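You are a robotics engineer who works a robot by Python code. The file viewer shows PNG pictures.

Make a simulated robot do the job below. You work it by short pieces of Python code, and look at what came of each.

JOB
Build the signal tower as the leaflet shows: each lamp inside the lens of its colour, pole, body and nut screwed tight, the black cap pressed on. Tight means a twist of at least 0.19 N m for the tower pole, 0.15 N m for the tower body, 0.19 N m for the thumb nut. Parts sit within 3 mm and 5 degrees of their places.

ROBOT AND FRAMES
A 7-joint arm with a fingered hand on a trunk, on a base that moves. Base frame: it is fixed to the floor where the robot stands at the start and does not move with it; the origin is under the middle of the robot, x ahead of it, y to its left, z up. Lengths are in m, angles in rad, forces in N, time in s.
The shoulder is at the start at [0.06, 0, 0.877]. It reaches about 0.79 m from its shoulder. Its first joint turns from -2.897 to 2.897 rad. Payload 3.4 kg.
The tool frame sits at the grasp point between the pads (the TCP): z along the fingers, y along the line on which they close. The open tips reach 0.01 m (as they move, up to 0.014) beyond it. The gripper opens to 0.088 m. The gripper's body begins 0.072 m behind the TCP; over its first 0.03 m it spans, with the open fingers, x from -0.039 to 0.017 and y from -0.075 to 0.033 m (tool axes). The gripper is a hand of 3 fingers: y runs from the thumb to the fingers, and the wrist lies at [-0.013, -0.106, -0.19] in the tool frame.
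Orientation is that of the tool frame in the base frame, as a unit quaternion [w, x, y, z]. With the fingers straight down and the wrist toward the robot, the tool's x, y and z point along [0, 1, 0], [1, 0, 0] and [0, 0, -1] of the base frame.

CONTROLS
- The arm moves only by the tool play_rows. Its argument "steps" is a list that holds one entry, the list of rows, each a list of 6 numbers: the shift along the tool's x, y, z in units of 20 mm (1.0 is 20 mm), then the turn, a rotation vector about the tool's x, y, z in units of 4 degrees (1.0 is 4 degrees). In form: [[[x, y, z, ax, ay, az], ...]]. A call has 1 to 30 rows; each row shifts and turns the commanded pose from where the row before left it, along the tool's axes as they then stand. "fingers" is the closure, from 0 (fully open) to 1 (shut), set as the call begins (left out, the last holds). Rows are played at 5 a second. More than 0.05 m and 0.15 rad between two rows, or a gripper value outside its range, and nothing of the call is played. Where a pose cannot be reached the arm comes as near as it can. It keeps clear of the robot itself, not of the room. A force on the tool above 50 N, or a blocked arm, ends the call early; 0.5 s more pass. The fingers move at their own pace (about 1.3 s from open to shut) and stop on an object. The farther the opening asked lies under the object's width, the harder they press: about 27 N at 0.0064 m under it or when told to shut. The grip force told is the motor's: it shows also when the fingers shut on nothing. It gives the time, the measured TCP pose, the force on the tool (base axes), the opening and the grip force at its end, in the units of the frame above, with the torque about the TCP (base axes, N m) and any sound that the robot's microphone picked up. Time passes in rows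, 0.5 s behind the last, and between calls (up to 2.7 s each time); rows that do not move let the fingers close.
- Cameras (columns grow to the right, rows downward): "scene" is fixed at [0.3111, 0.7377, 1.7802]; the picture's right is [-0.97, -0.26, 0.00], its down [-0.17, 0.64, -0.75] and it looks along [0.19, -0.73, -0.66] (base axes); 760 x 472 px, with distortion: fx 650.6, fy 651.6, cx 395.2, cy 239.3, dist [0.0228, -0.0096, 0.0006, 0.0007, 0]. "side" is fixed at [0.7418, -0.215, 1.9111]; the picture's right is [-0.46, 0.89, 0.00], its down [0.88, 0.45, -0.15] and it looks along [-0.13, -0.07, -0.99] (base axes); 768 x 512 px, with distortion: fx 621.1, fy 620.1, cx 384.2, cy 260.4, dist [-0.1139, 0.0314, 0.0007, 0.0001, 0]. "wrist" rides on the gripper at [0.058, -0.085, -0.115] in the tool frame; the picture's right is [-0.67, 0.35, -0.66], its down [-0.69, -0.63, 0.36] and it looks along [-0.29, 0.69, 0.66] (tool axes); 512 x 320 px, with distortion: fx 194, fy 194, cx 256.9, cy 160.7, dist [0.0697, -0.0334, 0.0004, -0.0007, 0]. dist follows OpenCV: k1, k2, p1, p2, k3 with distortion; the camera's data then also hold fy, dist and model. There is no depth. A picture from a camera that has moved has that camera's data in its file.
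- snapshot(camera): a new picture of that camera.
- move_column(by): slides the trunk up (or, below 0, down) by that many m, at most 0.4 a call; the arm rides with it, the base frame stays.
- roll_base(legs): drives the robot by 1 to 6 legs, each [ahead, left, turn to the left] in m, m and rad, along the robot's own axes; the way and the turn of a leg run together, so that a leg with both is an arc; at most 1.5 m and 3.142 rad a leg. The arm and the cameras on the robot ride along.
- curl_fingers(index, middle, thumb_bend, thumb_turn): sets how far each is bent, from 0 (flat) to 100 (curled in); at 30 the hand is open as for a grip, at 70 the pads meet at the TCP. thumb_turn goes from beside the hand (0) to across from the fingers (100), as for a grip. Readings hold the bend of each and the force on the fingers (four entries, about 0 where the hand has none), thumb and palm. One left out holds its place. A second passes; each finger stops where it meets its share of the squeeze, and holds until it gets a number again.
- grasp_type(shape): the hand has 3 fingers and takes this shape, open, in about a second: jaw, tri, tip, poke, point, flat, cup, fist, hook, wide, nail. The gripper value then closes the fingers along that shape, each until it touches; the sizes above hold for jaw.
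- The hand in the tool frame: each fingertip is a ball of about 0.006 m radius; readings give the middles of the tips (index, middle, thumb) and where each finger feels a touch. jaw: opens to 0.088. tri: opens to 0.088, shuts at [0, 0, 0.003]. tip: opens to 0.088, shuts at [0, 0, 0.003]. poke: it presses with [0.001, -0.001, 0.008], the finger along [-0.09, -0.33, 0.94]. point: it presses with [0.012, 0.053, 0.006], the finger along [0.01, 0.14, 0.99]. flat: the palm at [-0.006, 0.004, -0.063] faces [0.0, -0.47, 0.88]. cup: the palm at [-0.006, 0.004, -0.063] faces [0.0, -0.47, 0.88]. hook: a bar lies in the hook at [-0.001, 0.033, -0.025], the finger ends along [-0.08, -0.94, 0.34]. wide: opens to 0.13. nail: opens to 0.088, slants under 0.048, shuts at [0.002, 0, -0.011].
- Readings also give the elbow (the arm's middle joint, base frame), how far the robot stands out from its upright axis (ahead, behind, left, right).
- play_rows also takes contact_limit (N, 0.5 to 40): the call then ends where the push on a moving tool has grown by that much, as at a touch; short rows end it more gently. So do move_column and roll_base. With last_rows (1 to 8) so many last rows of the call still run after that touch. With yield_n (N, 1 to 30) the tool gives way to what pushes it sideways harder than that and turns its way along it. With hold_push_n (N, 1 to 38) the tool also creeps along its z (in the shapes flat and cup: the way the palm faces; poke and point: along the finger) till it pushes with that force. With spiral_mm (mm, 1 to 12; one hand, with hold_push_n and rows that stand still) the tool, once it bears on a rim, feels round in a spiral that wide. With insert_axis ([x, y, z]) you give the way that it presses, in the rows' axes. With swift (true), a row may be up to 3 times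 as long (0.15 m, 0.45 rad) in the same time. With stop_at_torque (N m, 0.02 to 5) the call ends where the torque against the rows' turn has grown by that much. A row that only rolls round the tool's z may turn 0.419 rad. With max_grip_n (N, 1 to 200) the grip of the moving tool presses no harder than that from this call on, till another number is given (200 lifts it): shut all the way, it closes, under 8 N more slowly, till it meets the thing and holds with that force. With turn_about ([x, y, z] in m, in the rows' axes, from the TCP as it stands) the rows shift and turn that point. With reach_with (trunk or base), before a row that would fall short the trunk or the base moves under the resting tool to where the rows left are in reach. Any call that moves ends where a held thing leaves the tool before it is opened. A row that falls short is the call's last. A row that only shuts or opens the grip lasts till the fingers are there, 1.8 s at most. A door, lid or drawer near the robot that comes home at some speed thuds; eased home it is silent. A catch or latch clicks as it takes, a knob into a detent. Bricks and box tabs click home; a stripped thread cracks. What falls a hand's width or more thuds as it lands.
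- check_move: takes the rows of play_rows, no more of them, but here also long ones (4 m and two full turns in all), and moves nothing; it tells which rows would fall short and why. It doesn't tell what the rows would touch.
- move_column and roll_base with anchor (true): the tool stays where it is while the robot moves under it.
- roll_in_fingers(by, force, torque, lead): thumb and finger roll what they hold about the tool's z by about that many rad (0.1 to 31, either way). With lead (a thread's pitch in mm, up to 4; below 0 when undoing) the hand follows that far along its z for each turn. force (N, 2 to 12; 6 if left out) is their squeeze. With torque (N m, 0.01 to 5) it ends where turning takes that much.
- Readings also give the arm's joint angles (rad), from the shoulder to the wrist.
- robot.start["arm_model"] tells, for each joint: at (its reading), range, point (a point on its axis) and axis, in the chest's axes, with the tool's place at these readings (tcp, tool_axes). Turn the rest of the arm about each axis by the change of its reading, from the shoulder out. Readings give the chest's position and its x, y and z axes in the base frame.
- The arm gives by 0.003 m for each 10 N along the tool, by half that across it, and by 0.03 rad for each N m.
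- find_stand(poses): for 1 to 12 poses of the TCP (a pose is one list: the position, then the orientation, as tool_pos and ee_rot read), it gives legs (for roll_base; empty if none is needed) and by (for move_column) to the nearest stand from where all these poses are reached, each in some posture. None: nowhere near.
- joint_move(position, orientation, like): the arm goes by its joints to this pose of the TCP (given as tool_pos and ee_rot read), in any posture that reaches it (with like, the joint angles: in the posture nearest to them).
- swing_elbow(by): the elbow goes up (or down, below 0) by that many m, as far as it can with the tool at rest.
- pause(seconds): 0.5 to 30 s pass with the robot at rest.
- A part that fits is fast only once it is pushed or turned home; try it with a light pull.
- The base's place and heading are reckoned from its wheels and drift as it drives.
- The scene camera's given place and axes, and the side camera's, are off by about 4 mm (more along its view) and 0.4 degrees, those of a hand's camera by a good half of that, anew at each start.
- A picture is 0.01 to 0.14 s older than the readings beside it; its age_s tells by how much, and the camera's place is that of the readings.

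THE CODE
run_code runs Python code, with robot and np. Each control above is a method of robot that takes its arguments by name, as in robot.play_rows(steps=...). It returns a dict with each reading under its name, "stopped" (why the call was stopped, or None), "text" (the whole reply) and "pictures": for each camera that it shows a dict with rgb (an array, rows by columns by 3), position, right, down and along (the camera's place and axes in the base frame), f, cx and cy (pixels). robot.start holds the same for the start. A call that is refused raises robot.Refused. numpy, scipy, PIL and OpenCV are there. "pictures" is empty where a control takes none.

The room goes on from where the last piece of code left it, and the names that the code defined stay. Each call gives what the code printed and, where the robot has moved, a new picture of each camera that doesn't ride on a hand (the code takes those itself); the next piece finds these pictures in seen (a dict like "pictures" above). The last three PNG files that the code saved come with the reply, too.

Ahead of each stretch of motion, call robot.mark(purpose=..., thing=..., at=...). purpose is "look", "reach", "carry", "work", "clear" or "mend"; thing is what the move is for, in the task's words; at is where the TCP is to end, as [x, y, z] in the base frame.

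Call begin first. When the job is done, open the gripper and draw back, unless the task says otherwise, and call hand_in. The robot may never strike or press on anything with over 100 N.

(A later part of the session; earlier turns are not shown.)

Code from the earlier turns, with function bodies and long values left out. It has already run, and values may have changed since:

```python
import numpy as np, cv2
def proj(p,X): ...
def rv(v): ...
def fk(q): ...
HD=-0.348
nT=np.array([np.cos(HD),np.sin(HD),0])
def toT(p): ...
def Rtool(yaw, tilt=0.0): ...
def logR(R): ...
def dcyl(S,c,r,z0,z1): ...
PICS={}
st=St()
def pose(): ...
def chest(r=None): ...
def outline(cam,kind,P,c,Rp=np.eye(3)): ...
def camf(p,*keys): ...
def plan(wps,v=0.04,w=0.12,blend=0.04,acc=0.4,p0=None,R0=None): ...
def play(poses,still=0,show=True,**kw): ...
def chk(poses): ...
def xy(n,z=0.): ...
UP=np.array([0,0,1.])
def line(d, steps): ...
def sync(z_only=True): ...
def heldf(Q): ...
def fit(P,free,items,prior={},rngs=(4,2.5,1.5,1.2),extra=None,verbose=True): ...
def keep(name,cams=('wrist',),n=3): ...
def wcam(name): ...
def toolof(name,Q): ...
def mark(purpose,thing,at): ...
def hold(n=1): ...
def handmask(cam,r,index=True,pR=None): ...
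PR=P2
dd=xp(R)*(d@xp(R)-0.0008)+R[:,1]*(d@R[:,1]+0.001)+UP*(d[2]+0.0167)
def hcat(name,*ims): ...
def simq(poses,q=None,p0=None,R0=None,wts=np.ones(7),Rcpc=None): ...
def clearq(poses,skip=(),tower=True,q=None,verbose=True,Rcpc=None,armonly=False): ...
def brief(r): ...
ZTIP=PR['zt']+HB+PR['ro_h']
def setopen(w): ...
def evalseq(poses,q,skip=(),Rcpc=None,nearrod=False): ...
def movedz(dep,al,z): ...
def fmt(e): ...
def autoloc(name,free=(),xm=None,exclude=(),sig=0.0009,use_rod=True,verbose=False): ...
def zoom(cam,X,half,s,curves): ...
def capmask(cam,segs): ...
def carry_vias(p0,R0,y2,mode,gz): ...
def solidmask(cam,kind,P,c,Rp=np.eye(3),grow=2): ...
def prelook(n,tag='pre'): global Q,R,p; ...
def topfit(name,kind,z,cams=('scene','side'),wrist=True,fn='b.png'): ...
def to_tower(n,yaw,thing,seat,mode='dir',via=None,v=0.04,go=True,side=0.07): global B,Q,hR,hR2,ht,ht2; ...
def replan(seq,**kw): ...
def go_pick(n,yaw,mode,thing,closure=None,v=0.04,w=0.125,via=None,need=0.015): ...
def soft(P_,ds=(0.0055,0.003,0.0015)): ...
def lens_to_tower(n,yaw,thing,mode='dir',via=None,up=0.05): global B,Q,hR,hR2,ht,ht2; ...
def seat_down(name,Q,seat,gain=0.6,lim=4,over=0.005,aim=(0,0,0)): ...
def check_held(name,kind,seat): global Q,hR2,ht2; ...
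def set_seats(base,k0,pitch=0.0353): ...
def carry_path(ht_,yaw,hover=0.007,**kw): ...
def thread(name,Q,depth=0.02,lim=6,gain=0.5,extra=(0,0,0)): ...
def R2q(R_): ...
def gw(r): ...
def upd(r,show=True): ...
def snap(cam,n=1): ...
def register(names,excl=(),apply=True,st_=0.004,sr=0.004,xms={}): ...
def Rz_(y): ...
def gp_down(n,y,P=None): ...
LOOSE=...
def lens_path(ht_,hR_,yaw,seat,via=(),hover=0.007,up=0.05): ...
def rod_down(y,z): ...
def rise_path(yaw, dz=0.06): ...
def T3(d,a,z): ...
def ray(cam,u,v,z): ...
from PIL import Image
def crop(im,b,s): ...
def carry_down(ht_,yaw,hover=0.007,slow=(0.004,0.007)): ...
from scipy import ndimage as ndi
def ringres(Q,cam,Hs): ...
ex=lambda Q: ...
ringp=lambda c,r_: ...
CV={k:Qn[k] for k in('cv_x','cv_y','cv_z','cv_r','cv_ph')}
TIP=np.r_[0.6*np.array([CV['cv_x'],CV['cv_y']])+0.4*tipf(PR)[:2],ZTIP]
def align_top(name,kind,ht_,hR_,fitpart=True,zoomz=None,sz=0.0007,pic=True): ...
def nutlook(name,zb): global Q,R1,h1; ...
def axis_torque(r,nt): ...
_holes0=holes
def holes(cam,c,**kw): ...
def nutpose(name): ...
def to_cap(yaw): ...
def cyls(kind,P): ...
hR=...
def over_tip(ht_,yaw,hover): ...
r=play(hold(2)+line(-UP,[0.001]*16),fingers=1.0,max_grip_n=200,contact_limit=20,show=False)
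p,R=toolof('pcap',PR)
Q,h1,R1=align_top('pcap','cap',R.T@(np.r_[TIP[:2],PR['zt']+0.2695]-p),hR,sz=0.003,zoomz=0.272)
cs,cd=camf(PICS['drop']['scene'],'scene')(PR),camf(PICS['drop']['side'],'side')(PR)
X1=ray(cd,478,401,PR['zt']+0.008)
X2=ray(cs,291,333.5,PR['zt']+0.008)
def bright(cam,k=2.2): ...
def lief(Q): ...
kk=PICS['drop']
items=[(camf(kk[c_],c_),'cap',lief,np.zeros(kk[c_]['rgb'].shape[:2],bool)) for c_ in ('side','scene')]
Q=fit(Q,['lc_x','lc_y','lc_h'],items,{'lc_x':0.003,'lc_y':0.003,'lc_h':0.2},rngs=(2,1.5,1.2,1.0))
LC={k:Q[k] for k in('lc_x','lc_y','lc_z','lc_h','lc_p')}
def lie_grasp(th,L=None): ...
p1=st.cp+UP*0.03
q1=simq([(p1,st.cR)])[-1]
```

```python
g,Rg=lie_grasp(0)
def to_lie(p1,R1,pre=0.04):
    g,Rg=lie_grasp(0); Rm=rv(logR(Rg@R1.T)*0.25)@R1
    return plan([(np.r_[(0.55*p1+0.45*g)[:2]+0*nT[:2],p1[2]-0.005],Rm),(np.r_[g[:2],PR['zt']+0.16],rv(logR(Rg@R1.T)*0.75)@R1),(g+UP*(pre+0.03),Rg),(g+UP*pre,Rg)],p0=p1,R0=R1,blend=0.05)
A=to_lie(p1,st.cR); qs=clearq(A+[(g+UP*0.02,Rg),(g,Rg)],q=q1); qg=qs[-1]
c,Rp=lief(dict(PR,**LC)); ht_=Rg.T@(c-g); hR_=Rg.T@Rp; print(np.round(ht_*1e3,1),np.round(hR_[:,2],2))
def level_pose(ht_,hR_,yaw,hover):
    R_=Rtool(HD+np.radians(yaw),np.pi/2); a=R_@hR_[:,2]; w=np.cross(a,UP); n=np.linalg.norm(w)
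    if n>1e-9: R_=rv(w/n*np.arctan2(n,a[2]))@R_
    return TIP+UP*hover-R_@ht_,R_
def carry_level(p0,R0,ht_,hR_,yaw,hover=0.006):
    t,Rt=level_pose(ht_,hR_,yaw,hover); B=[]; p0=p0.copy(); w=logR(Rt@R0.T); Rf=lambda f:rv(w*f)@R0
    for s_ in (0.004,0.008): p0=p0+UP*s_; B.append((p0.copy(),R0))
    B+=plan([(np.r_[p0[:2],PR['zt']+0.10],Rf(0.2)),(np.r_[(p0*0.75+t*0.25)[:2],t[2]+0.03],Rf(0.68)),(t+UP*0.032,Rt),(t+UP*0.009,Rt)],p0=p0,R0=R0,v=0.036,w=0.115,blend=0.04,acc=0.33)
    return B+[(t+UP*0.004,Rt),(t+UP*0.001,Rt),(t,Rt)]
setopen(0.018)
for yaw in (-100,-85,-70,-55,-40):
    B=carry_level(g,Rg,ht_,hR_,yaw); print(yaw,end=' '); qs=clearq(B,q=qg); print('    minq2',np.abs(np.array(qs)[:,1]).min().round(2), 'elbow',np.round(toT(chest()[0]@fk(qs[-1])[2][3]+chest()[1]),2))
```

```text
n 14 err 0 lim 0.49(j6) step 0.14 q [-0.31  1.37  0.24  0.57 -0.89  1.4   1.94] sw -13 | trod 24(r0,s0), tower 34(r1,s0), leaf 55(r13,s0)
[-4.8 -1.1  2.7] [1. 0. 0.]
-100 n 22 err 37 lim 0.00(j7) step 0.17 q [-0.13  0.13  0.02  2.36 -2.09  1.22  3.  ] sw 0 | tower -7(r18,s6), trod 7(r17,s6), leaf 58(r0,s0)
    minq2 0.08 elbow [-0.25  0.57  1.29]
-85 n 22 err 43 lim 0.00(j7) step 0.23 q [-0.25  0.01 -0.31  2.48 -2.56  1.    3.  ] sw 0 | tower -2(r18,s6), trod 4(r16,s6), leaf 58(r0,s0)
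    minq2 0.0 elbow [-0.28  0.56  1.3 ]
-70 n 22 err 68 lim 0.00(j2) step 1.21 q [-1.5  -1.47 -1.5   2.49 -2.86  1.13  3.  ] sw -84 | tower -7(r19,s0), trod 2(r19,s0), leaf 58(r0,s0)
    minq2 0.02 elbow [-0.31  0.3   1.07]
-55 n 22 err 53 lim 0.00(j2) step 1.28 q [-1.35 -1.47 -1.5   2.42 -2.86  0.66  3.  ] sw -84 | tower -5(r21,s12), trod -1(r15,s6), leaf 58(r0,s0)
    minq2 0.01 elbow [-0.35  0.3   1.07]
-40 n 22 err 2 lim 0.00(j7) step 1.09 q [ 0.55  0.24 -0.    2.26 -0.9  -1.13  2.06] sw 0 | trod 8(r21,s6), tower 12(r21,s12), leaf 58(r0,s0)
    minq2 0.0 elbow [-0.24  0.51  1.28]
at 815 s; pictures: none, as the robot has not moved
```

```python
def tilt_pose(ht_,hR_,yaw,tilt,hover):
    R_=Rtool(HD+np.radians(yaw),np.radians(tilt)); a=R_@hR_[:,2]; w=np.cross(a,UP); n=np.linalg.norm(w)
    if n>1e-9: R_=rv(w/n*np.arctan2(n,a[2]))@R_
    return TIP+UP*hover-R_@ht_,R_
def carry_level(p0,R0,ht_,hR_,yaw,tilt,hover=0.006,f1=0.2,f2=0.68):
    t,Rt=tilt_pose(ht_,hR_,yaw,tilt,hover); B=[]; p0=p0.copy(); w=logR(Rt@R0.T); Rf=lambda f:rv(w*f)@R0
    for s_ in (0.004,0.008): p0=p0+UP*s_; B.append((p0.copy(),R0))
    B+=plan([(np.r_[p0[:2],PR['zt']+0.10],Rf(f1)),(np.r_[(p0*0.8+t*0.2)[:2],t[2]+0.045],Rf(f2)),(t+UP*0.04,Rt),(t+UP*0.009,Rt)],p0=p0,R0=R0,v=0.036,w=0.115,blend=0.04,acc=0.33)
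    return B+[(t+UP*0.004,Rt),(t+UP*0.001,Rt),(t,Rt)]
for yaw in (-30,-20,-10,0,10,20):
    B=carry_level(g,Rg,ht_,hR_,yaw,90); print(yaw,end=' '); qs=clearq(B,q=qg); print('    minq2',np.abs(np.array(qs)[:,1]).min().round(2),'minq6',np.abs(np.array(qs)[:,5]).min().round(2))
print()
for dep,al in ((-0.32,0.70),(-0.28,0.70),(-0.28,0.80),(-0.32,0.80)):
    RP=movedz(dep,al,1.04); disp=RP[1]-chest()[1]
    for th in (15,25,35):
        g2,Rg2=lie_grasp(th); A=plan([(g2+UP*0.12,Rg2),(g2,Rg2)],p0=p1+disp,R0=st.cR); setopen(0.036); e=evalseq(A,q1,Rcpc=RP)
        if e['err']>0.002: continue
        print(dep,al,th,fmt(e),np.round(e['q'],2)); h_=Rg2.T@(c-g2); hR2_=Rg2.T@Rp; setopen(0.018)
        for yaw in (-60,-40,-20,0):
            B=carry_level(g2,Rg2,h_,hR2_,yaw,90-th); e2=evalseq(B,e['q'],Rcpc=RP)
            if e2['err']<0.002 and e2['step']<0.35: print('     ',yaw,fmt(e2),np.round(e2['q'],2))
```

```text
-30 n 23 err 0 lim 0.43(j2) step 0.58 q [ 1.79  1.63  1.65  2.11 -0.8   0.13  0.79] sw -94 | trod 8(r22,s6), tower 12(r22,s12), leaf 58(r0,s0)
    minq2 0.16 minq6 0.01
-20 n 24 err 0 lim 0.35(j2) step 0.34 q [ 1.71  1.71  1.69  1.95 -0.49  0.4   0.43] sw -100 | trod 8(r23,s6), tower 12(r23,s12), leaf 58(r0,s0)
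    minq2 0.27 minq6 0.09
-10 n 24 err 0 lim 0.37(j2) step 0.26 q [ 1.61  1.69  1.7   1.76 -0.3   0.64  0.25] sw -99 | trod 8(r23,s6), tower 12(r23,s12), leaf 58(r0,s0)
    minq2 0.36 minq6 0.26
0 n 25 err 0 lim 0.42(j2) step 0.22 q [ 1.5   1.64  1.68  1.56 -0.16  0.89  0.14] sw -97 | trod 8(r24,s6), tower 12(r24,s12), leaf 58(r0,s0)
    minq2 0.45 minq6 0.39
10 n 26 err 0 lim 0.47(j2) step 0.19 q [ 1.35  1.59  1.64  1.33 -0.06  1.14  0.07] sw -93 | trod 8(r25,s6), tower 12(r25,s12), leaf 58(r0,s0)
    minq2 0.52 minq6 0.48
20 n 27 err 0 lim 0.52(j2) step 0.18 q [1.17 1.54 1.59 1.06 0.01 1.4  0.03] sw -90 | trod 8(r26,s6), tower 12(r26,s12), leaf 58(r0,s0)
    minq2 0.58 minq6 0.57

-0.28 0.7 15 n10 lim 0.52 st 0.16 50:leaf [-0.06  1.2   0.18  0.9  -0.87  1.36  1.71]
      -20 n24 lim 0.63 st 0.25 8:tower [ 1.62  0.8   0.97  1.56  0.86  1.04 -0.52]
      0 n25 lim 0.60 st 0.20 8:tower [ 1.43  1.16  1.15  1.06  0.37  1.39 -0.26]
-0.28 0.7 25 n10 lim 0.21 st 0.29 40:leaf [-0.13  1.56  0.18  0.24 -0.86  1.69  1.39]
-0.28 0.8 15 n10 lim 0.65 st 0.15 50:leaf [ 0.1   1.17  0.13  0.95 -0.88  1.23  1.59]
      -40 n23 lim 0.77 st 0.26 8:tower [ 1.79  0.94  1.13  1.5   0.72  0.75 -0.39]
      -20 n24 lim 0.75 st 0.19 8:tower [ 1.52  1.2   1.14  0.95  0.37  1.24 -0.2 ]
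-0.28 0.8 25 n10 lim 0.42 st 0.24 39:leaf [ 0.05  1.45  0.13  0.46 -0.87  1.51  1.33]
      -40 n23 lim 0.43 st 0.28 8:tower [ 1.66  0.72  0.9   1.49  0.84  0.81 -0.44]
      -20 n24 lim 0.43 st 0.19 8:tower [ 1.47  1.06  1.    0.96  0.41  1.23 -0.27]
at 815 s; pictures: none, as the robot has not moved
```

```python
sync(False); p0=st.cp.copy(); Rz0=st.cR
W=[(p0+Rz0@np.array([-0.002,0.002,0])+UP*0.004,Rz0),(p0+Rz0@np.array([-0.002,0.002,0])+UP*0.012,Rz0),(p0+UP*0.022,Rz0)]
g,Rg=lie_grasp(0)
mark('mend','black cap',g)
r=play(W,max_grip_n=3,show=False); brief(r); print(r['fingertips'],r.get('touch'))
if not r['stopped'] and np.linalg.norm(r['contact_force'])<3:
    setopen(0.04); A=to_lie(st.cp+UP*0.012,st.cR); A=[(st.cp+UP*0.012,st.cR)]+A; clearq(A+[(g+UP*0.02,Rg),(g,Rg)])
    if chk(A):
        r=play(A,fingers=0.56,show=False); brief(r); print(r['joint angles'],r['fingertips'])
        keep('prelie',cams=('wrist','scene','side'),n=8); cam=wcam('prelie')(PR); Ql=dict(PR,**LC)
        hcat('a.png',Image.fromarray(cam['rgb']).resize((1024,640)),zoom(bright(cam,1.6),lief(Ql)[0],20,16,[outline(cam,'cap',Ql,*lief(Ql))]))
```

```text
rows 3 meas-cmd mm [ 3.1  2.6 -1.8] mrad [0.  0.  1.8]
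  t 816.1 stop None | F [0.1, -0.9, -0.6] M [-0.01, 0.05, 0.02] fing [0.1, 0.0, 0.0, 0.0, 0.0, 0.0] w 0.0001 yaw -61 z 1.078 []
[[0.0029, -0.0092, -0.0004], [-0.0063, -0.0024, -0.0467], [-0.0069, 0.0017, -0.0018]] None
n 15 err 0 lim 0.49(j6) step 0.14 q [-0.3   1.35  0.24  0.6  -0.89  1.39  1.95] sw -13 | trod 29(r0,s6), tower 38(r2,s0), leaf 55(r14,s0)
every row is in reach
rows 13 meas-cmd mm [ 3.5  2.3 -1. ] mrad [0.3 6.  6.2]
  t 820.6 stop None | F [-0.1, -0.2, -0.6] M [0.01, 0.0, -0.03] fing [0.0, 0.1, 0.0, 0.0, 0.0, 0.0] w 0.0382 yaw -76 z 0.8319 []
[-0.323, 1.292, 0.185, 0.576, -0.826, 1.445, 1.878] [[0.0004, 0.0248, 0.0032], [-0.0071, -0.003, -0.0401], [0.0005, -0.026, 0.003]]
at 821 s; pictures: scene, side, a.png
```

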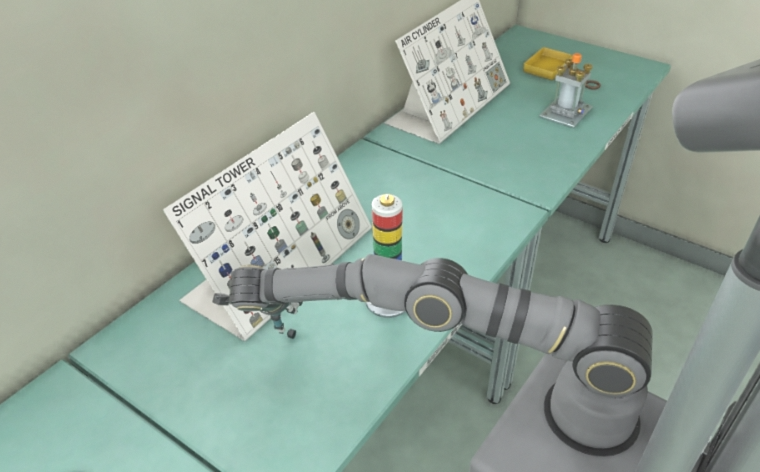

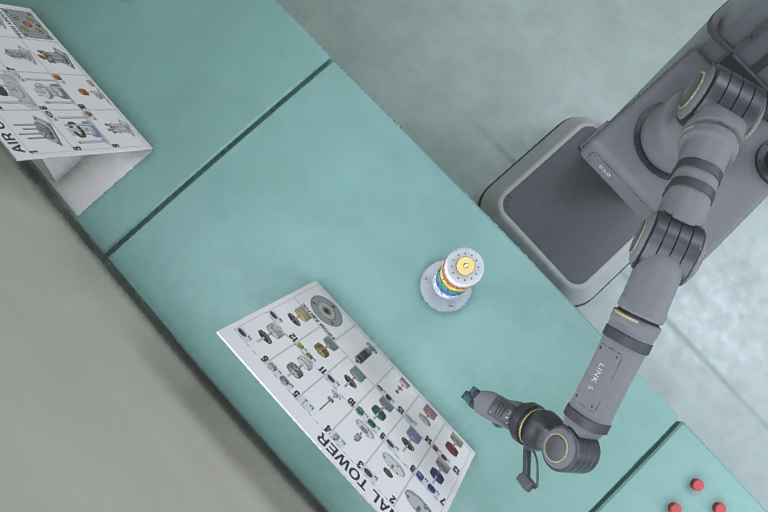

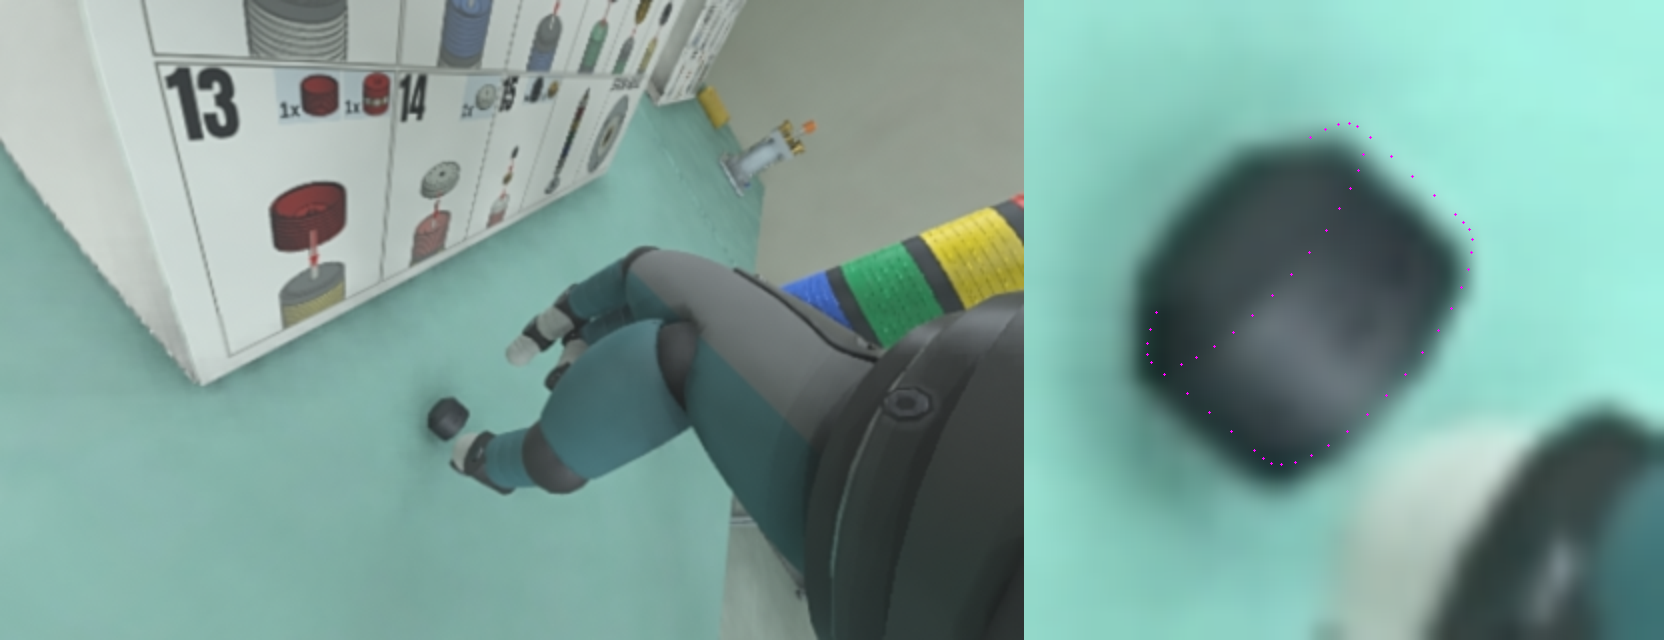

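```python
from scipy.optimize import least_squares
from scipy.spatial import ConvexHull
PH=np.linspace(0,2*np.pi,72,endpoint=False)
DIM=np.array([0.0088,0.0092,0.0058,0.0122])
def cap_pts(D):
    return np.vstack([np.c_[r_*np.cos(PH),r_*np.sin(PH),np.full(72,z)] for r_,z in ((D[0],0),(D[0],D[1]),(D[2],D[3]))])
def sil_edges(cam,X,rng,mask=None,step=0.7,mincon=18):
    uv=proj(cam,X); H_=uv[ConvexHull(uv).vertices]; H_=np.vstack([H_,H_[:1]]); s=np.r_[0,np.cumsum(np.linalg.norm(np.diff(H_,axis=0),axis=1))]
    ss=np.arange(0,s[-1],step); f=lambda t:np.c_[np.interp(t%s[-1],s,H_[:,0]),np.interp(t%s[-1],s,H_[:,1])]
    P_=f(ss); T_=f(ss+0.5)-f(ss-0.5); T_/=np.linalg.norm(T_,axis=1)[:,None]; N_=np.c_[T_[:,1],-T_[:,0]]; N_*=np.sign(((P_-P_.mean(0))*N_).sum(1))[:,None]
    im=ndi.gaussian_filter(cam['rgb'].astype(float).mean(2),0.5); ts=np.arange(-rng-1,rng+1.01,0.1); out=[]
    for p_,n_ in zip(P_,N_):
        q_=p_+ts[:,None]*n_
        if mask is not None and mask[np.clip(q_[:,1].round().astype(int),0,mask.shape[0]-1),np.clip(q_[:,0].round().astype(int),0,mask.shape[1]-1)][(ts>-1)&(ts<1.6)].any(): continue
        v=ndi.map_coordinates(im,[q_[:,1],q_[:,0]],order=3,mode='nearest') if False else cv2.remap(im.astype(np.float32),q_[None,:,0].astype(np.float32),q_[None,:,1].astype(np.float32),cv2.INTER_CUBIC)[0]
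        gr=v[10:]-v[:-10]; tg=ts[5:-5]; ok=np.abs(tg)<=rng; i=np.argmax(np.where(ok,gr,-1e9))
        if gr[i]<mincon*0.5 or abs(tg[i])>rng-0.15: continue
        w=np.clip(gr-0.6*gr[i],0,None)*(np.abs(tg-tg[i])<1.2); out.append(np.r_[p_+n_*(w@tg/w.sum()),n_,min(1,gr[i]/30)])
    return np.array(out).reshape(-1,5)
def sil_res(cam,X,E_):
    uv=proj(cam,X); return ((uv@E_[:,2:4].T).max(0)-(E_[:,:2]*E_[:,2:4]).sum(1))*E_[:,4]
def sil_fit(x0,views,prior,rngs=(3,2,1.3,1.0),sig=0.3,verbose=True):
    # views: (camfun(x), ptsfun(x), mask); prior(x)->residuals; x in mm / 10 mrad scale
    x=np.array(x0,float)
    for rng in rngs:
        Es=[sil_edges(cf(x),pf(x),rng,m) for cf,pf,m in views]
        def res(x):
            o=[]
            for (cf,pf,m),E_ in zip(views,Es):
                e=sil_res(cf(x),pf(x),E_)/sig if len(E_) else np.zeros(0); o.append(np.sign(e)*np.sqrt(2*np.log1p(0.5*e*e))*0.6)
            return np.r_[np.concatenate(o),prior(x)]
        S=least_squares(res,x,diff_step=None,method='lm',max_nfev=40*len(x)); x=S.x
    sd=np.sqrt(np.diag(np.linalg.inv(S.jac.T@S.jac+1e-9*np.eye(len(x)))))
    if verbose: print('n',[len(e) for e in Es],'med',[round(float(np.median(np.abs(sil_res(cf(x),pf(x),E_)))),2) if len(E_) else None for (cf,pf,m),E_ in zip(views,Es)])
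    sil_fit.E=Es; return x,sd
def hull3(cam,X):
    uv=proj(cam,X); v=ConvexHull(uv).vertices; o=[]
    for a,b in zip(v,np.roll(v,1)):
        n=max(1,int(np.linalg.norm(uv[a]-uv[b])/0.7)); o+=[X[a]+(X[b]-X[a])*k/n for k in range(n)]
    return np.array(o)
LOOSE.add('cap'); cams_up=[]
for nm in ('prenut','lnut','precap','lcap','lcap2'):
    Qx=autoloc(nm,xm=(solidmask(wcam(nm)(PR),'nut',PR,xy('nut'),grow=3) if 'nut' in nm else None)); cams_up.append((wcam(nm)(Qx),handmask(wcam(nm)(Qx),PICS[nm]['r'])))
LOOSE.discard('cap')
c_up=xy('cap'); cl=wcam('prelie')(PR)
def lie_x(v): return lief(dict(PR,lc_x=LC['lc_x']+v[0]*1e-3,lc_y=LC['lc_y']+v[1]*1e-3,lc_z=v[2]*1e-3,lc_h=v[3]*1e-2,lc_p=0.))
def shifted(cam,t): c_=dict(cam); c_['position']=np.array(cam['position'])+np.array(t)*1e-3; return c_
views=[((lambda x,cam=cam,i=i:shifted(cam,x[11+3*i:14+3*i])),(lambda x:cap_pts(x[:4]*1e-3)+c_up),m) for i,(cam,m) in enumerate(cams_up)]
def lp(x): c,Rp=lie_x([x[4],x[5],x[0],x[6]]); return cap_pts(x[:4]*1e-3)@Rp.T+c
views+=[(lambda x:shifted(cl,x[8:11]),lp,handmask(cl,PICS['prelie']['r'])),(lambda x:cd,lp,None),(lambda x:cs,lp,None)]
x0=np.r_[DIM*1e3,0,0,LC['lc_h']*100,0,np.zeros(3),np.zeros(15)]
x,sd=sil_fit(x0,views,lambda x:np.r_[(x[:4]-x0[:4])/1.0,x[4:6]/1.5,(x[6]-x0[6])/20,x[7],x[8:11]/1.3,x[11:]/0.7])
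print('dims',np.round(x[:4],2),np.round(sd[:4],2),'pos',np.round(x[4:6],2),'head %.1f sd %.1f'%(np.degrees(x[6]/100),np.degrees(sd[6]/100)),'wrist true-meas',np.round(x[8:11],1))
DIM=x[:4]*1e-3
hcat('a.png',*[zoom(bright(cf(x),1.6),pf(x).mean(0),h_,s_,[hull3(cf(x),pf(x))]) for (cf,pf,m),h_,s_ in ((views[4],22,10),(views[5],16,14),(views[6],10,22),(views[7],10,22))])
```

```text
n [125, 151, 88, 111, 112, 79, 47, 44] med [0.07, 0.06, 0.06, 0.05, 0.07, 0.08, 0.08, 0.11]
dims [ 8.8   9.55  5.53 12.68] [0.03 0.13 0.32 0.22] pos [-0.1  -0.03] head -6.2 sd 1.0 wrist true-meas [ 0.5 -1.   1. ]
at 821 s; pictures: a.png
```

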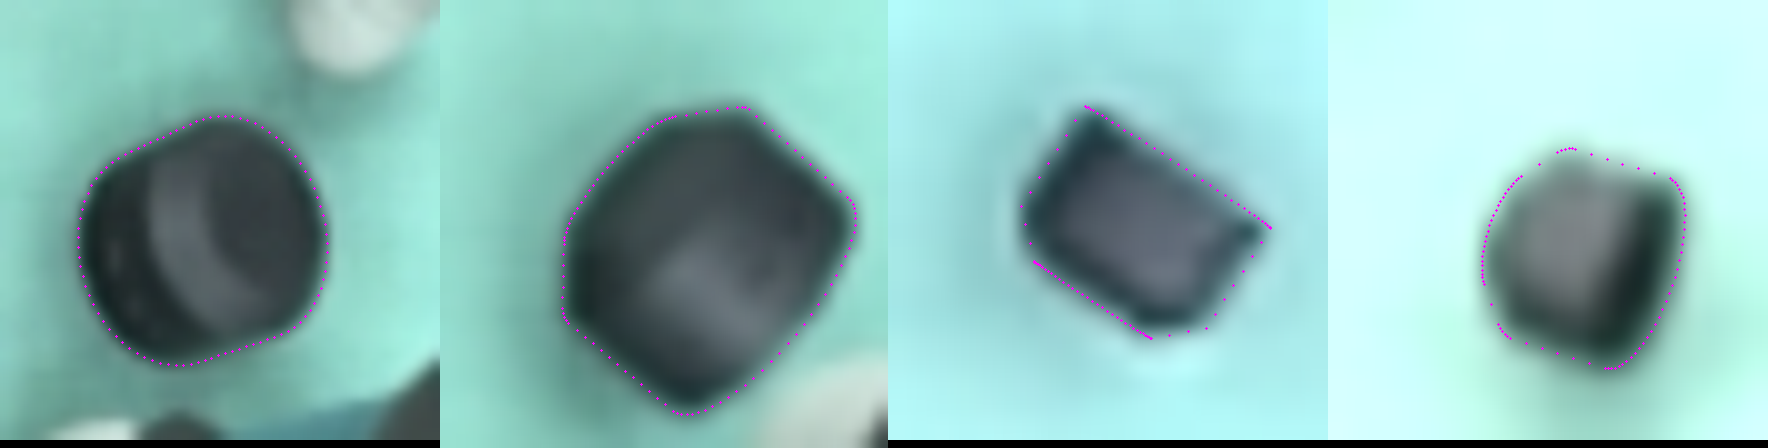

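```python
LC.update(lc_x=LC['lc_x']+x[4]*1e-3,lc_y=LC['lc_y']+x[5]*1e-3,lc_z=DIM[0],lc_h=x[6]/100)
pm,Rm=pose(); e=pm+x[8:11]*1e-3-st.cp; w=logR(Rm@st.cR.T); st.cp=st.cp+e*0.6; st.cR=rv(w*0.35)@st.cR
g,Rg=lie_grasp(0)
r=play(plan([(g+UP*0.018,Rg),(g+UP*0.0003,Rg)],v=0.011,acc=0.35),show=False); brief(r); print(r['fingertips'])
def lie_look(name):
    keep(name,cams=('wrist',),n=6); cam=wcam(name)(PR); p,R=toolof(name,PR); m=handmask(cam,PICS[name]['r'])
    def lp(x): c,Rp=lief(dict(PR,**dict(LC,lc_h=x[3]/100))); return cap_pts(DIM)@Rp.T+c
    v=[(lambda x:shifted(cam,x[:3]),lp,m)]
    x,sd=sil_fit([0.5,-1,1,LC['lc_h']*100],v,lambda x:np.r_[(x[:3]-[0.4,-0.7,0.6])/1.0,(x[3]-LC['lc_h']*100)/2.0])
    pt=p+x[:3]*1e-3; c,Rp=lief(dict(PR,**dict(LC,lc_h=x[3]/100))); mid=c+Rp[:,2]*0.0053
    print('true-meas',np.round(x[:3],1),np.round(sd,2),'pinch point in tool',np.round(R.T@(mid-pt)*1e3,1),'axis in tool',np.round(R.T@Rp[:,2],3))
    hcat('a.png',zoom(bright(v[0][0](x),1.5),mid,40,9,[hull3(v[0][0](x),lp(x))])); return pt,R,R.T@(mid-pt),R.T@Rp
pt,R,mt,hR=lie_look('llie')
```

```text
rows 6 meas-cmd mm [-1.1  1.1 -0.3] mrad [-2.   0.1 -0.8]
  t 822.1 stop None | F [-0.1, -0.8, -0.3] M [-0.06, 0.01, 0.05] fing [0.0, 0.0, 0.0, 0.1, 0.1, 0.0] w 0.0382 yaw -76 z 0.793 []
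[[0.0004, 0.0248, 0.0032], [-0.0071, -0.003, -0.0401], [0.0005, -0.026, 0.003]]
n [109] med [0.07]
true-meas [ 0.4 -1.3  0.7] [0.28 0.34 0.48 1.37] pinch point in tool [ 1.5 -1.1  3.3] axis in tool [ 1.    -0.001  0.001]
at 822 s; pictures: scene, side, a.png
```

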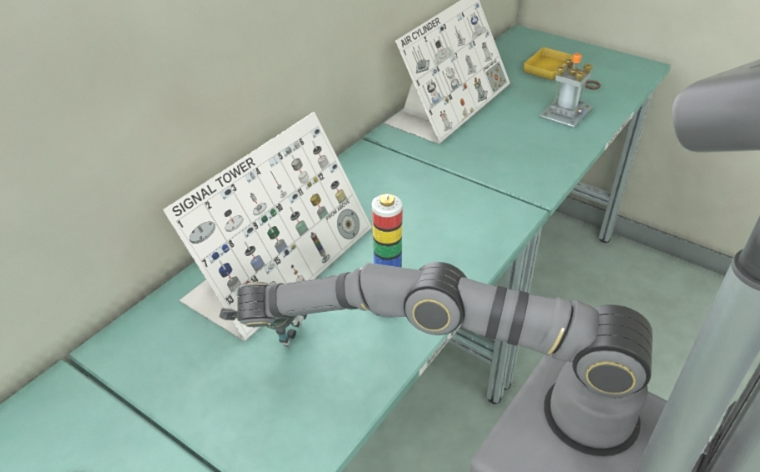

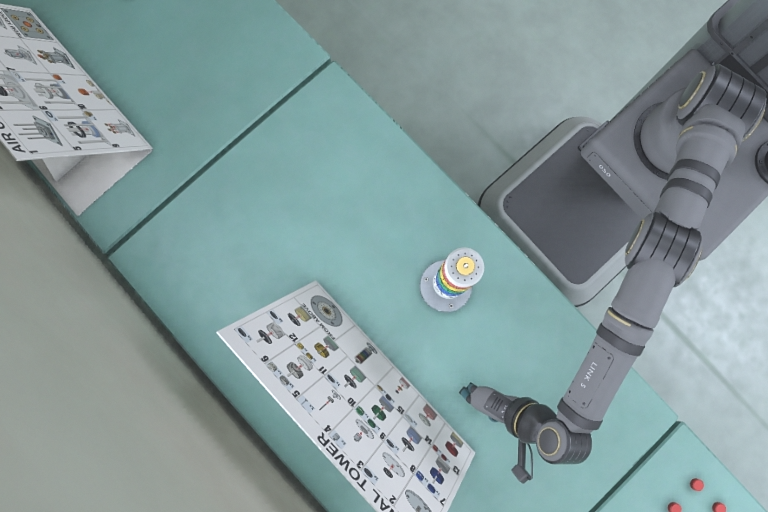

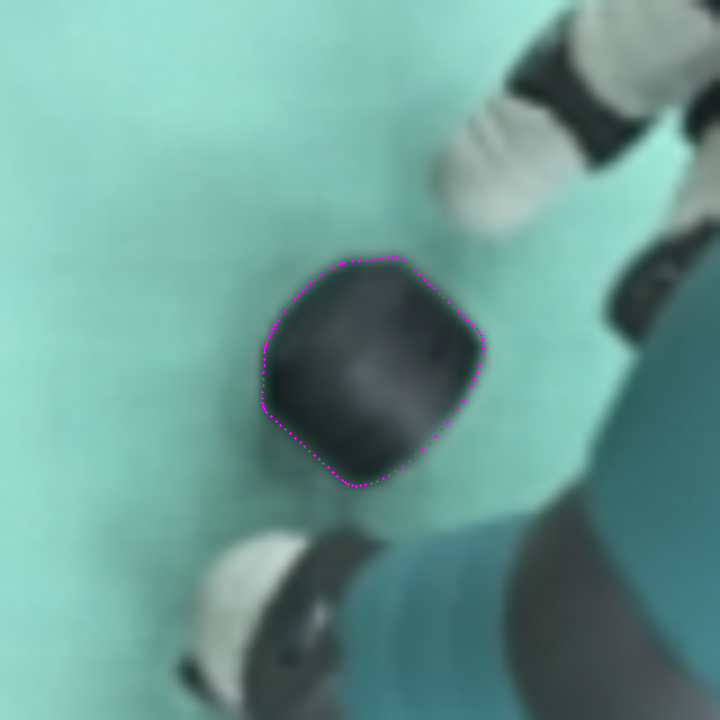

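```python
d=st.cR@np.array([0.0014,0,0.001])
r=play([(st.cp+d*0.7,st.cR),(st.cp+d,st.cR)],still=1,show=False); brief(r)
pt,R,mt,hR=lie_look('llie2')
if abs(mt[2]-0.0025)<0.0012 and -0.001<mt[0]<0.002:
    r=play([],still=7,fingers=1.0,max_grip_n=6,show=False); brief(r); print(r['touch'],r['fingertips'])
    if r['stopped']: sync(False)
def held_cap(name,ht_,hR_,pic=True,sp=0.8,sa=5.):
    cam=wcam(name)(PR); p,R=toolof(name,PR); rr=PICS[name]['r']; m=handmask(cam,rr,False)
    def pose_(x): return ht_+x[:3]*1e-3, rv(np.array([0,x[3],x[4]])*1e-2)@hR_
    def lp(x): c,Rp=pose_(x); return (cap_pts(DIM)@Rp.T+c)@R.T+p
    tm=(np.array(rr['touch'][0])+np.array(rr['touch'][2]))/2 if rr.get('touch') and rr['touch'][0] and rr['touch'][2] else None
    fm=(np.array(rr['fingertips'][0])+np.array(rr['fingertips'][2]))/2
    def pri(x):
        c,Rp=pose_(x); o=list(x[:3]/sp/1.5)+list(x[3:]/sa); mid=c+Rp[:,2]*((fm-c)@Rp[:,2]); o.append((mid[1]-fm[1])/0.0005)
        if tm is not None: o.append((mid[1]-tm[1])/0.0007)
        return np.array(o)
    x,sd=sil_fit(np.zeros(5),[(lambda x:cam,lp,m)],pri); c,Rp=pose_(x)
    print('cap base in tool',np.round(c*1e3,1),'axis',np.round(Rp[:,2],3),'sd',np.round(sd,2))
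    if pic: hcat('a.png',zoom(bright(cam,1.5),lp(x).mean(0),30,12,[hull3(cam,lp(x))]))
    return c,Rp
keep('glie',cams=('wrist',),n=6); ht,hR=held_cap('glie',mt-hR[:,2]*0.0053,hR)
```

```text
rows 3 meas-cmd mm [-0.1  2.5 -1.5] mrad [-0.   0.  -0.8]
  t 822.8 stop None | F [0.3, 1.1, 0.2] M [0.02, -0.01, -0.01] fing [0.0, 0.0, 0.0, 0.0, 0.0, 0.1] w 0.0382 yaw -76 z 0.7908 []
n [109] med [0.08]
true-meas [-0.1 -1.1  0.9] [0.3  0.35 0.49 1.4 ] pinch point in tool [-0.3 -0.1  1.9] axis in tool [ 1.    -0.003  0.001]
rows 7 meas-cmd mm [-0.1  2.4 -1.3] mrad [-2.   0.1 -0.8]
  t 825.5 stop None | F [0.3, 0.9, -0.9] M [0.03, 0.02, 0.02] fing [5.8, 0.0, 0.1, 0.1, 5.9, 0.0] w 0.013 yaw -76 z 0.791 []
[[-0.0004, 0.009, 0.0034], None, [-0.0003, -0.0073, 0.0027]] [[0.0, 0.0134, 0.0024], [-0.0068, -0.0018, -0.049], [0.0002, -0.0122, 0.0036]]
n [63] med [0.05]
cap base in tool [-6.1  0.6  2.2] axis [ 1.    -0.002  0.003] sd [0.23 0.39 0.46 2.24 3.24]
at 826 s; pictures: scene, side, a.png
```

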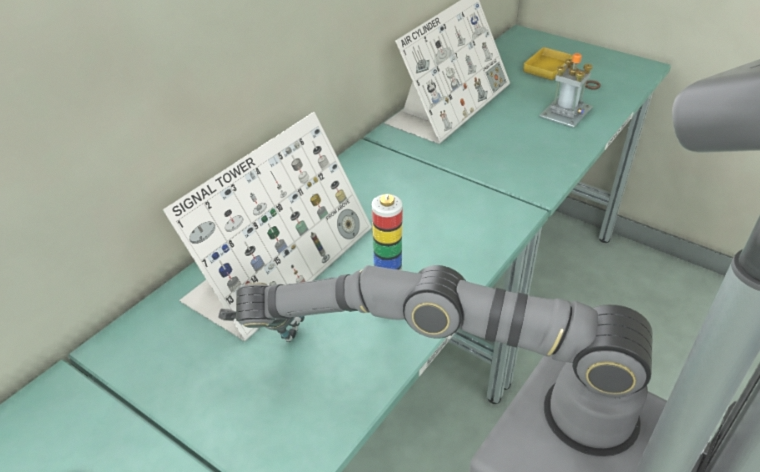

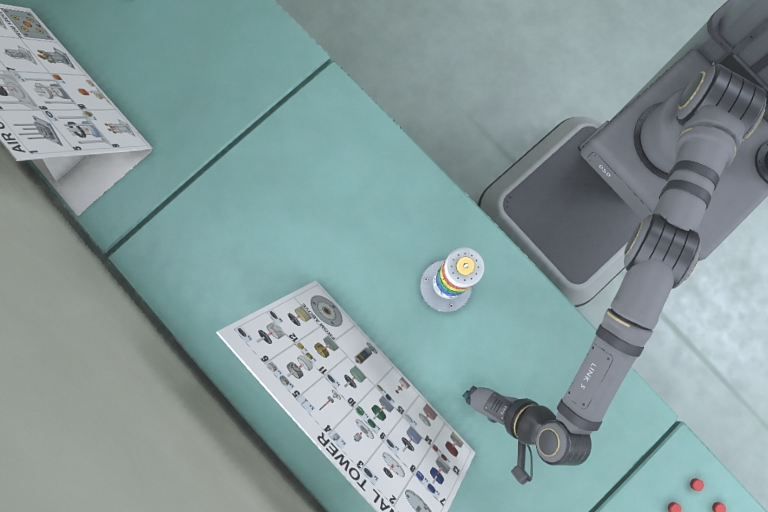

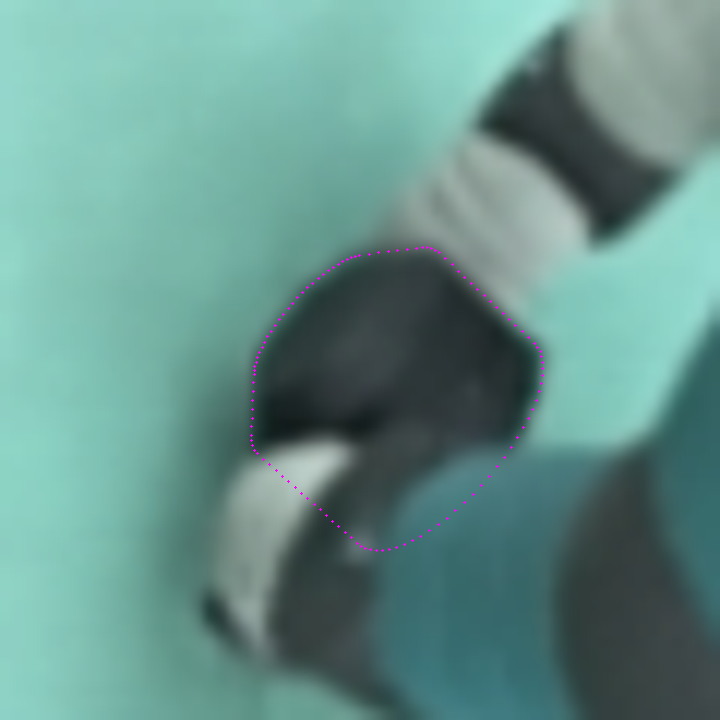

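```python
pm,Rm=pose(); st.cp=st.cp+(pm+np.array([-0.1,-1.1,0.9])*1e-3-st.cp)*0.4
setopen(0.018); YL=8
B=carry_level(st.cp,st.cR,ht,hR,YL,90,hover=0.008); qs=clearq(B); print(np.round(np.array(qs)[::4],2))
Rc,pc=chest(); print('elbow',np.round(toT(Rc@fk(qs[-1])[2][3]+pc),2))
d=[min(dcyl(np.r_[p_+R_@(ht+hR[:,2]*0.006),0.011][None],xy('stud'),0.028,0,PR['zt']+0.2605)[0],dcyl(np.r_[p_+R_@(ht+hR[:,2]*0.006),0.011][None],xy('stud'),0.003,0,ZTIP)[0]) for p_,R_ in B]; print(np.round(np.array(d)*1e3))
if chk(B) and min(d[:-4])>0.012:
    mark('carry','black cap',tilt_pose(ht,hR,YL,90,-0.004)[0])
    r=play(B,show=False); brief(r); print(r.get('touch'),r['fingertips'],r['joint angles'])
    keep('olie',cams=('wrist','side','scene'),n=8); p,R=toolof('olie',PR); kk=PICS['olie']
    X=(cap_pts(DIM)@hR.T+ht)@R.T+p
    hcat('a.png',*[zoom(cam,TIP,h_,s_,[hull3(cam,X),ringp(TIP,0.0029),ringp(TIP-UP*0.0084,0.0129)]) for cam,h_,s_ in((wcam('olie')(PR),50,6),(camf(kk['side'],'side')(PR),25,12),(camf(kk['scene'],'scene')(PR),25,12))])
```

```text
n 26 err 0 lim 0.54(j2) step 0.20 q [1.39 1.52 1.58 1.38 0.05 1.09 0.02] sw -88 | trod 11(r25,s0), tower 15(r25,s12), leaf 57(r0,s0)
[[-0.32  1.35  0.17  0.58 -0.82  1.39  1.92]
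 [-0.21  0.98  0.22  1.09 -0.82  1.08  1.97]
 [ 0.14  0.57  0.41  1.53 -0.66  0.62  1.71]
 [ 0.83  0.52  1.02  1.62 -0.15  0.47  0.99]
 [ 1.26  0.94  1.49  1.58  0.01  0.61  0.48]
 [ 1.39  1.42  1.61  1.4   0.06  1.04  0.1 ]
 [ 1.39  1.51  1.58  1.38  0.05  1.09  0.02]]
elbow [-0.24  0.31  1.05]
[174. 174. 174. 174. 174. 174. 172. 169. 164. 159. 155. 150. 145. 144. 143. 134. 114.  91.  73.  56.  41.  23.  12.   7.   4.   3.]
every row is in reach
rows 26 meas-cmd mm [-0.3  2.2 -1. ] mrad [ 5.5 -3.5  1.2]
  t 831.7 stop None | F [0.3, -0.1, 0.5] M [-0.04, 0.0, -0.06] fing [5.6, 0.0, 0.0, 0.0, 5.7, 0.1] w 0.0129 yaw 8 z 1.0715 []
[[0.0001, 0.0101, 0.0026], None, [0.0001, -0.0082, 0.0022]] [[0.0, 0.0134, 0.0024], [-0.0068, -0.0018, -0.049], [0.0008, -0.0129, 0.0019]] [1.391, 1.571, 1.625, 1.384, -0.03, 1.087, 0.061]
at 832 s; pictures: scene, side, a.png
```

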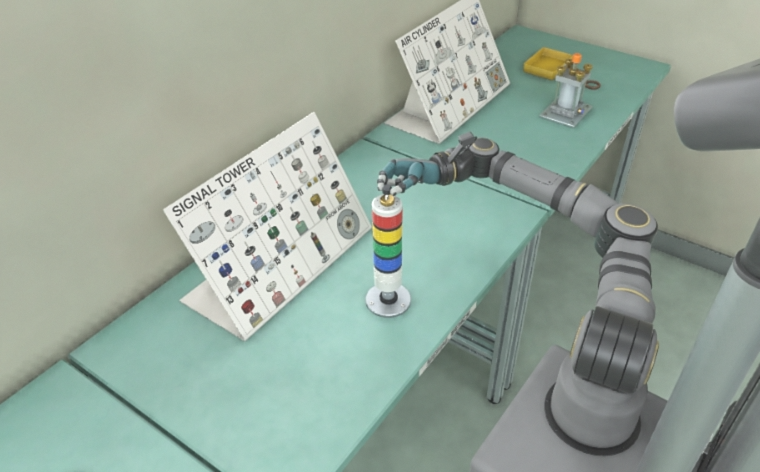

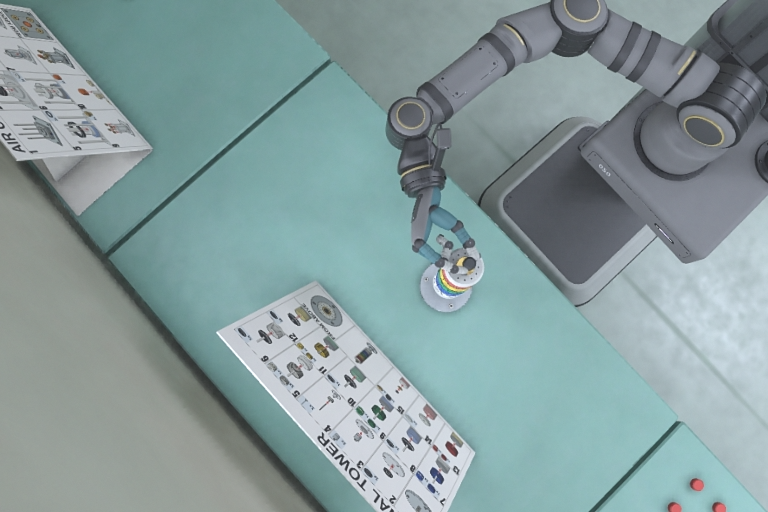

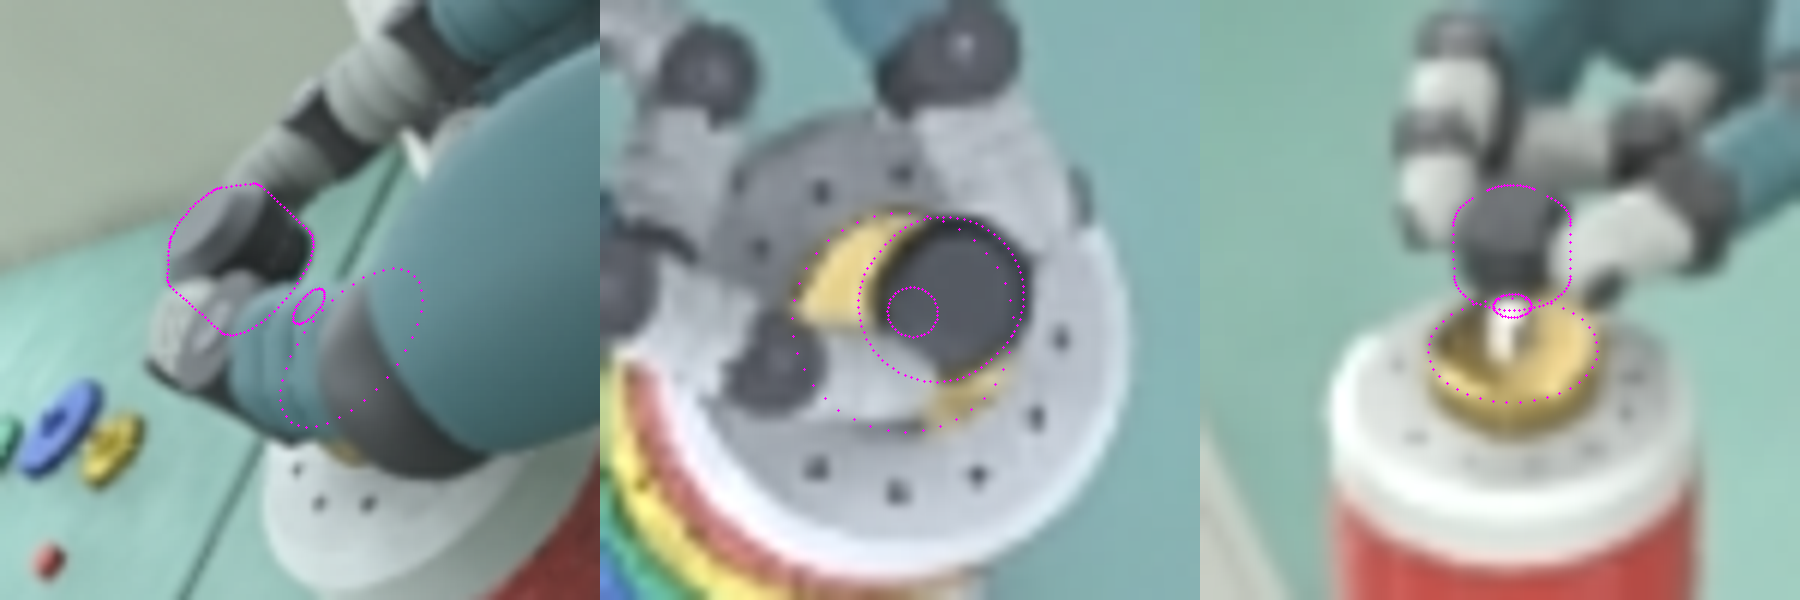

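```python
# local correction of the fixed cameras on the free tower top
CV['cv_ph']=np.radians(-4.5); cvc=np.array([CV['cv_x'],CV['cv_y'],CV['cv_z']]); FIX={}
kk0=PICS['prelie']
for c_ in ('side','scene'):
    cam=camf(kk0[c_],c_)(PR); Hs=_holes0(cam,cvc,rh=0.019,sig=0.6,thr=3 if c_=='scene' else 6)
    Hs=np.array([h for h in Hs if abs((np.degrees(h[2]-CV['cv_ph'])+15)%30-15)<7 and abs(h[3]-0.019)<0.002])
    Q=dict(PR); Q.update(h_x=TIP[0],h_y=TIP[1],h_z=PR['zt']+0.2606,h_a=0.,h_b=0.); 
    for i in range(3): Q['L%s_t%d'%(c_,i)]=0.
    cf=camf(kk0[c_],c_,'L'+c_); pr={'L%s_t%d'%(c_,i):0.001 for i in range(3)}
    Q1=fit(Q,list(pr),[(cf,'nut',heldf,capmask(cam,[(TIP-UP*0.008,TIP,0.003,0.003)]))],pr,rngs=(1.5,1.2,1.0))
    d_nut=proj(cf(Q1),TIP)[0]-proj(cam,TIP)[0]; d_h=None
    if len(Hs):
        k=np.round((Hs[:,2]-CV['cv_ph'])/np.radians(30)); a=CV['cv_ph']+k*np.radians(30); X=cvc+np.c_[0.019*np.cos(a),0.019*np.sin(a),0*a]; dd=Hs[:,:2]-proj(cam,X); d_h=dd.mean(0)
    print(c_,len(Hs),'px shift by nut',np.round(d_nut,2),'by holes',None if d_h is None else (np.round(d_h,2),np.round(dd.std(0),2)))
    FIX[c_]=d_nut if d_h is None or len(Hs)<4 else (d_nut+d_h)/2
def fcam(pic,c_):
    cam=dict(camf(pic,c_)(PR)); cam['cx']=cam['cx']+FIX[c_][0]; cam['cy']=cam['cy']+FIX[c_][1]; return cam
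hcat('b.png',*[zoom(fcam(kk0[c_],c_),TIP,14,22,[ringp(TIP,0.0029),ringp(TIP-UP*0.0084,0.0129),ringp(TIP-UP*0.0084,0.0029)]) for c_ in ('side','scene')])
def cap_over(name,ht_,hR_,pic=True):
    kk=PICS[name]; rr=kk['r']; p,R=toolof(name,PR); cw0=wcam(name)(PR); cams={c_:fcam(kk[c_],c_) for c_ in ('side','scene')}
    fm=(np.array(rr['fingertips'][0])+np.array(rr['fingertips'][2]))/2
    def loc(x): return ht_+x[3:6]*1e-3, rv(np.array([0,x[6],x[7]])*1e-2)@hR_
    def wp(x): c,Rp=loc(x); return (cap_pts(DIM)@Rp.T+c)@R.T+p+x[:3]*1e-3
    ft=np.array(rr['fingertips']); T=lambda v:p+R@np.array(v)
    mt_=[(T(ft[2]),T(ft[2]+[0,-0.007,-0.014]),0.005,0.007)]; mi_=[(T(ft[0]),T(ft[0]+[0,0.008,-0.016]),0.005,0.007)]
    V=[(lambda x:shifted(cw0,x[:3]),wp,handmask(cw0,rr,False))]+[((lambda x,c_=c_:cams[c_]),wp,capmask(cams[c_],mt_+mi_) if c_=='scene' else None) for c_ in cams]
    def pri(x):
        c,Rp=loc(x); mid=c+Rp[:,2]*((fm-c)@Rp[:,2]); return np.r_[x[:3]/1.2,x[3:6]/0.8,x[6:]/5,(mid[1]-fm[1])/0.0006]
    x,sd=sil_fit(np.zeros(8),V,pri,rngs=(2,1.5,1.2,1.0)); c,Rp=loc(x); pt=p+x[:3]*1e-3; cwld=pt+R@c; ax=R@Rp[:,2]
    print('true-meas',np.round(x[:3],1),'true-cmd',np.round((pt-kk['cp'])*1e3,1),'in tool',np.round(c*1e3,1),'axis',np.round(ax,3),'sd',np.round(sd,2)); print('cap base - tip',np.round((cwld-TIP)*1e3,2),'bottom %.1f'%((cwld[2]-PR['zt'])*1e3))
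    if pic: hcat('a.png',*[zoom(cf(x),wp(x).mean(0),h_,s_,[hull3(cf(x),wp(x)),ringp(TIP,0.0029)]) for (cf,pf,m),h_,s_ in zip(V,(30,15,15),(10,20,20))])
    return pt,R,c,Rp
pt,R,h1,R1=cap_over('olie',ht,hR)
```

```text
n [40] med px [0.22]
side 2 px shift by nut [-0.25  0.06] by holes (array([0.78, 0.11]), array([0.04, 0.01]))
n [34] med px [0.17]
scene 0 px shift by nut [ 0.12 -0.32] by holes None
n [20, 55, 18] med [0.08, 0.08, 0.13]
true-meas [-0.4  1.1  2. ] true-cmd [-0.9  2.6  1.1] in tool [-6.   0.3  2.2] axis [ 0.001 -0.006  1.   ] sd [0.43 0.37 0.47 0.3  0.38 0.43 2.23 2.93]
cap base - tip [-1.1   2.73  9.29] bottom 286.2
at 832 s; pictures: b.png, a.png
```

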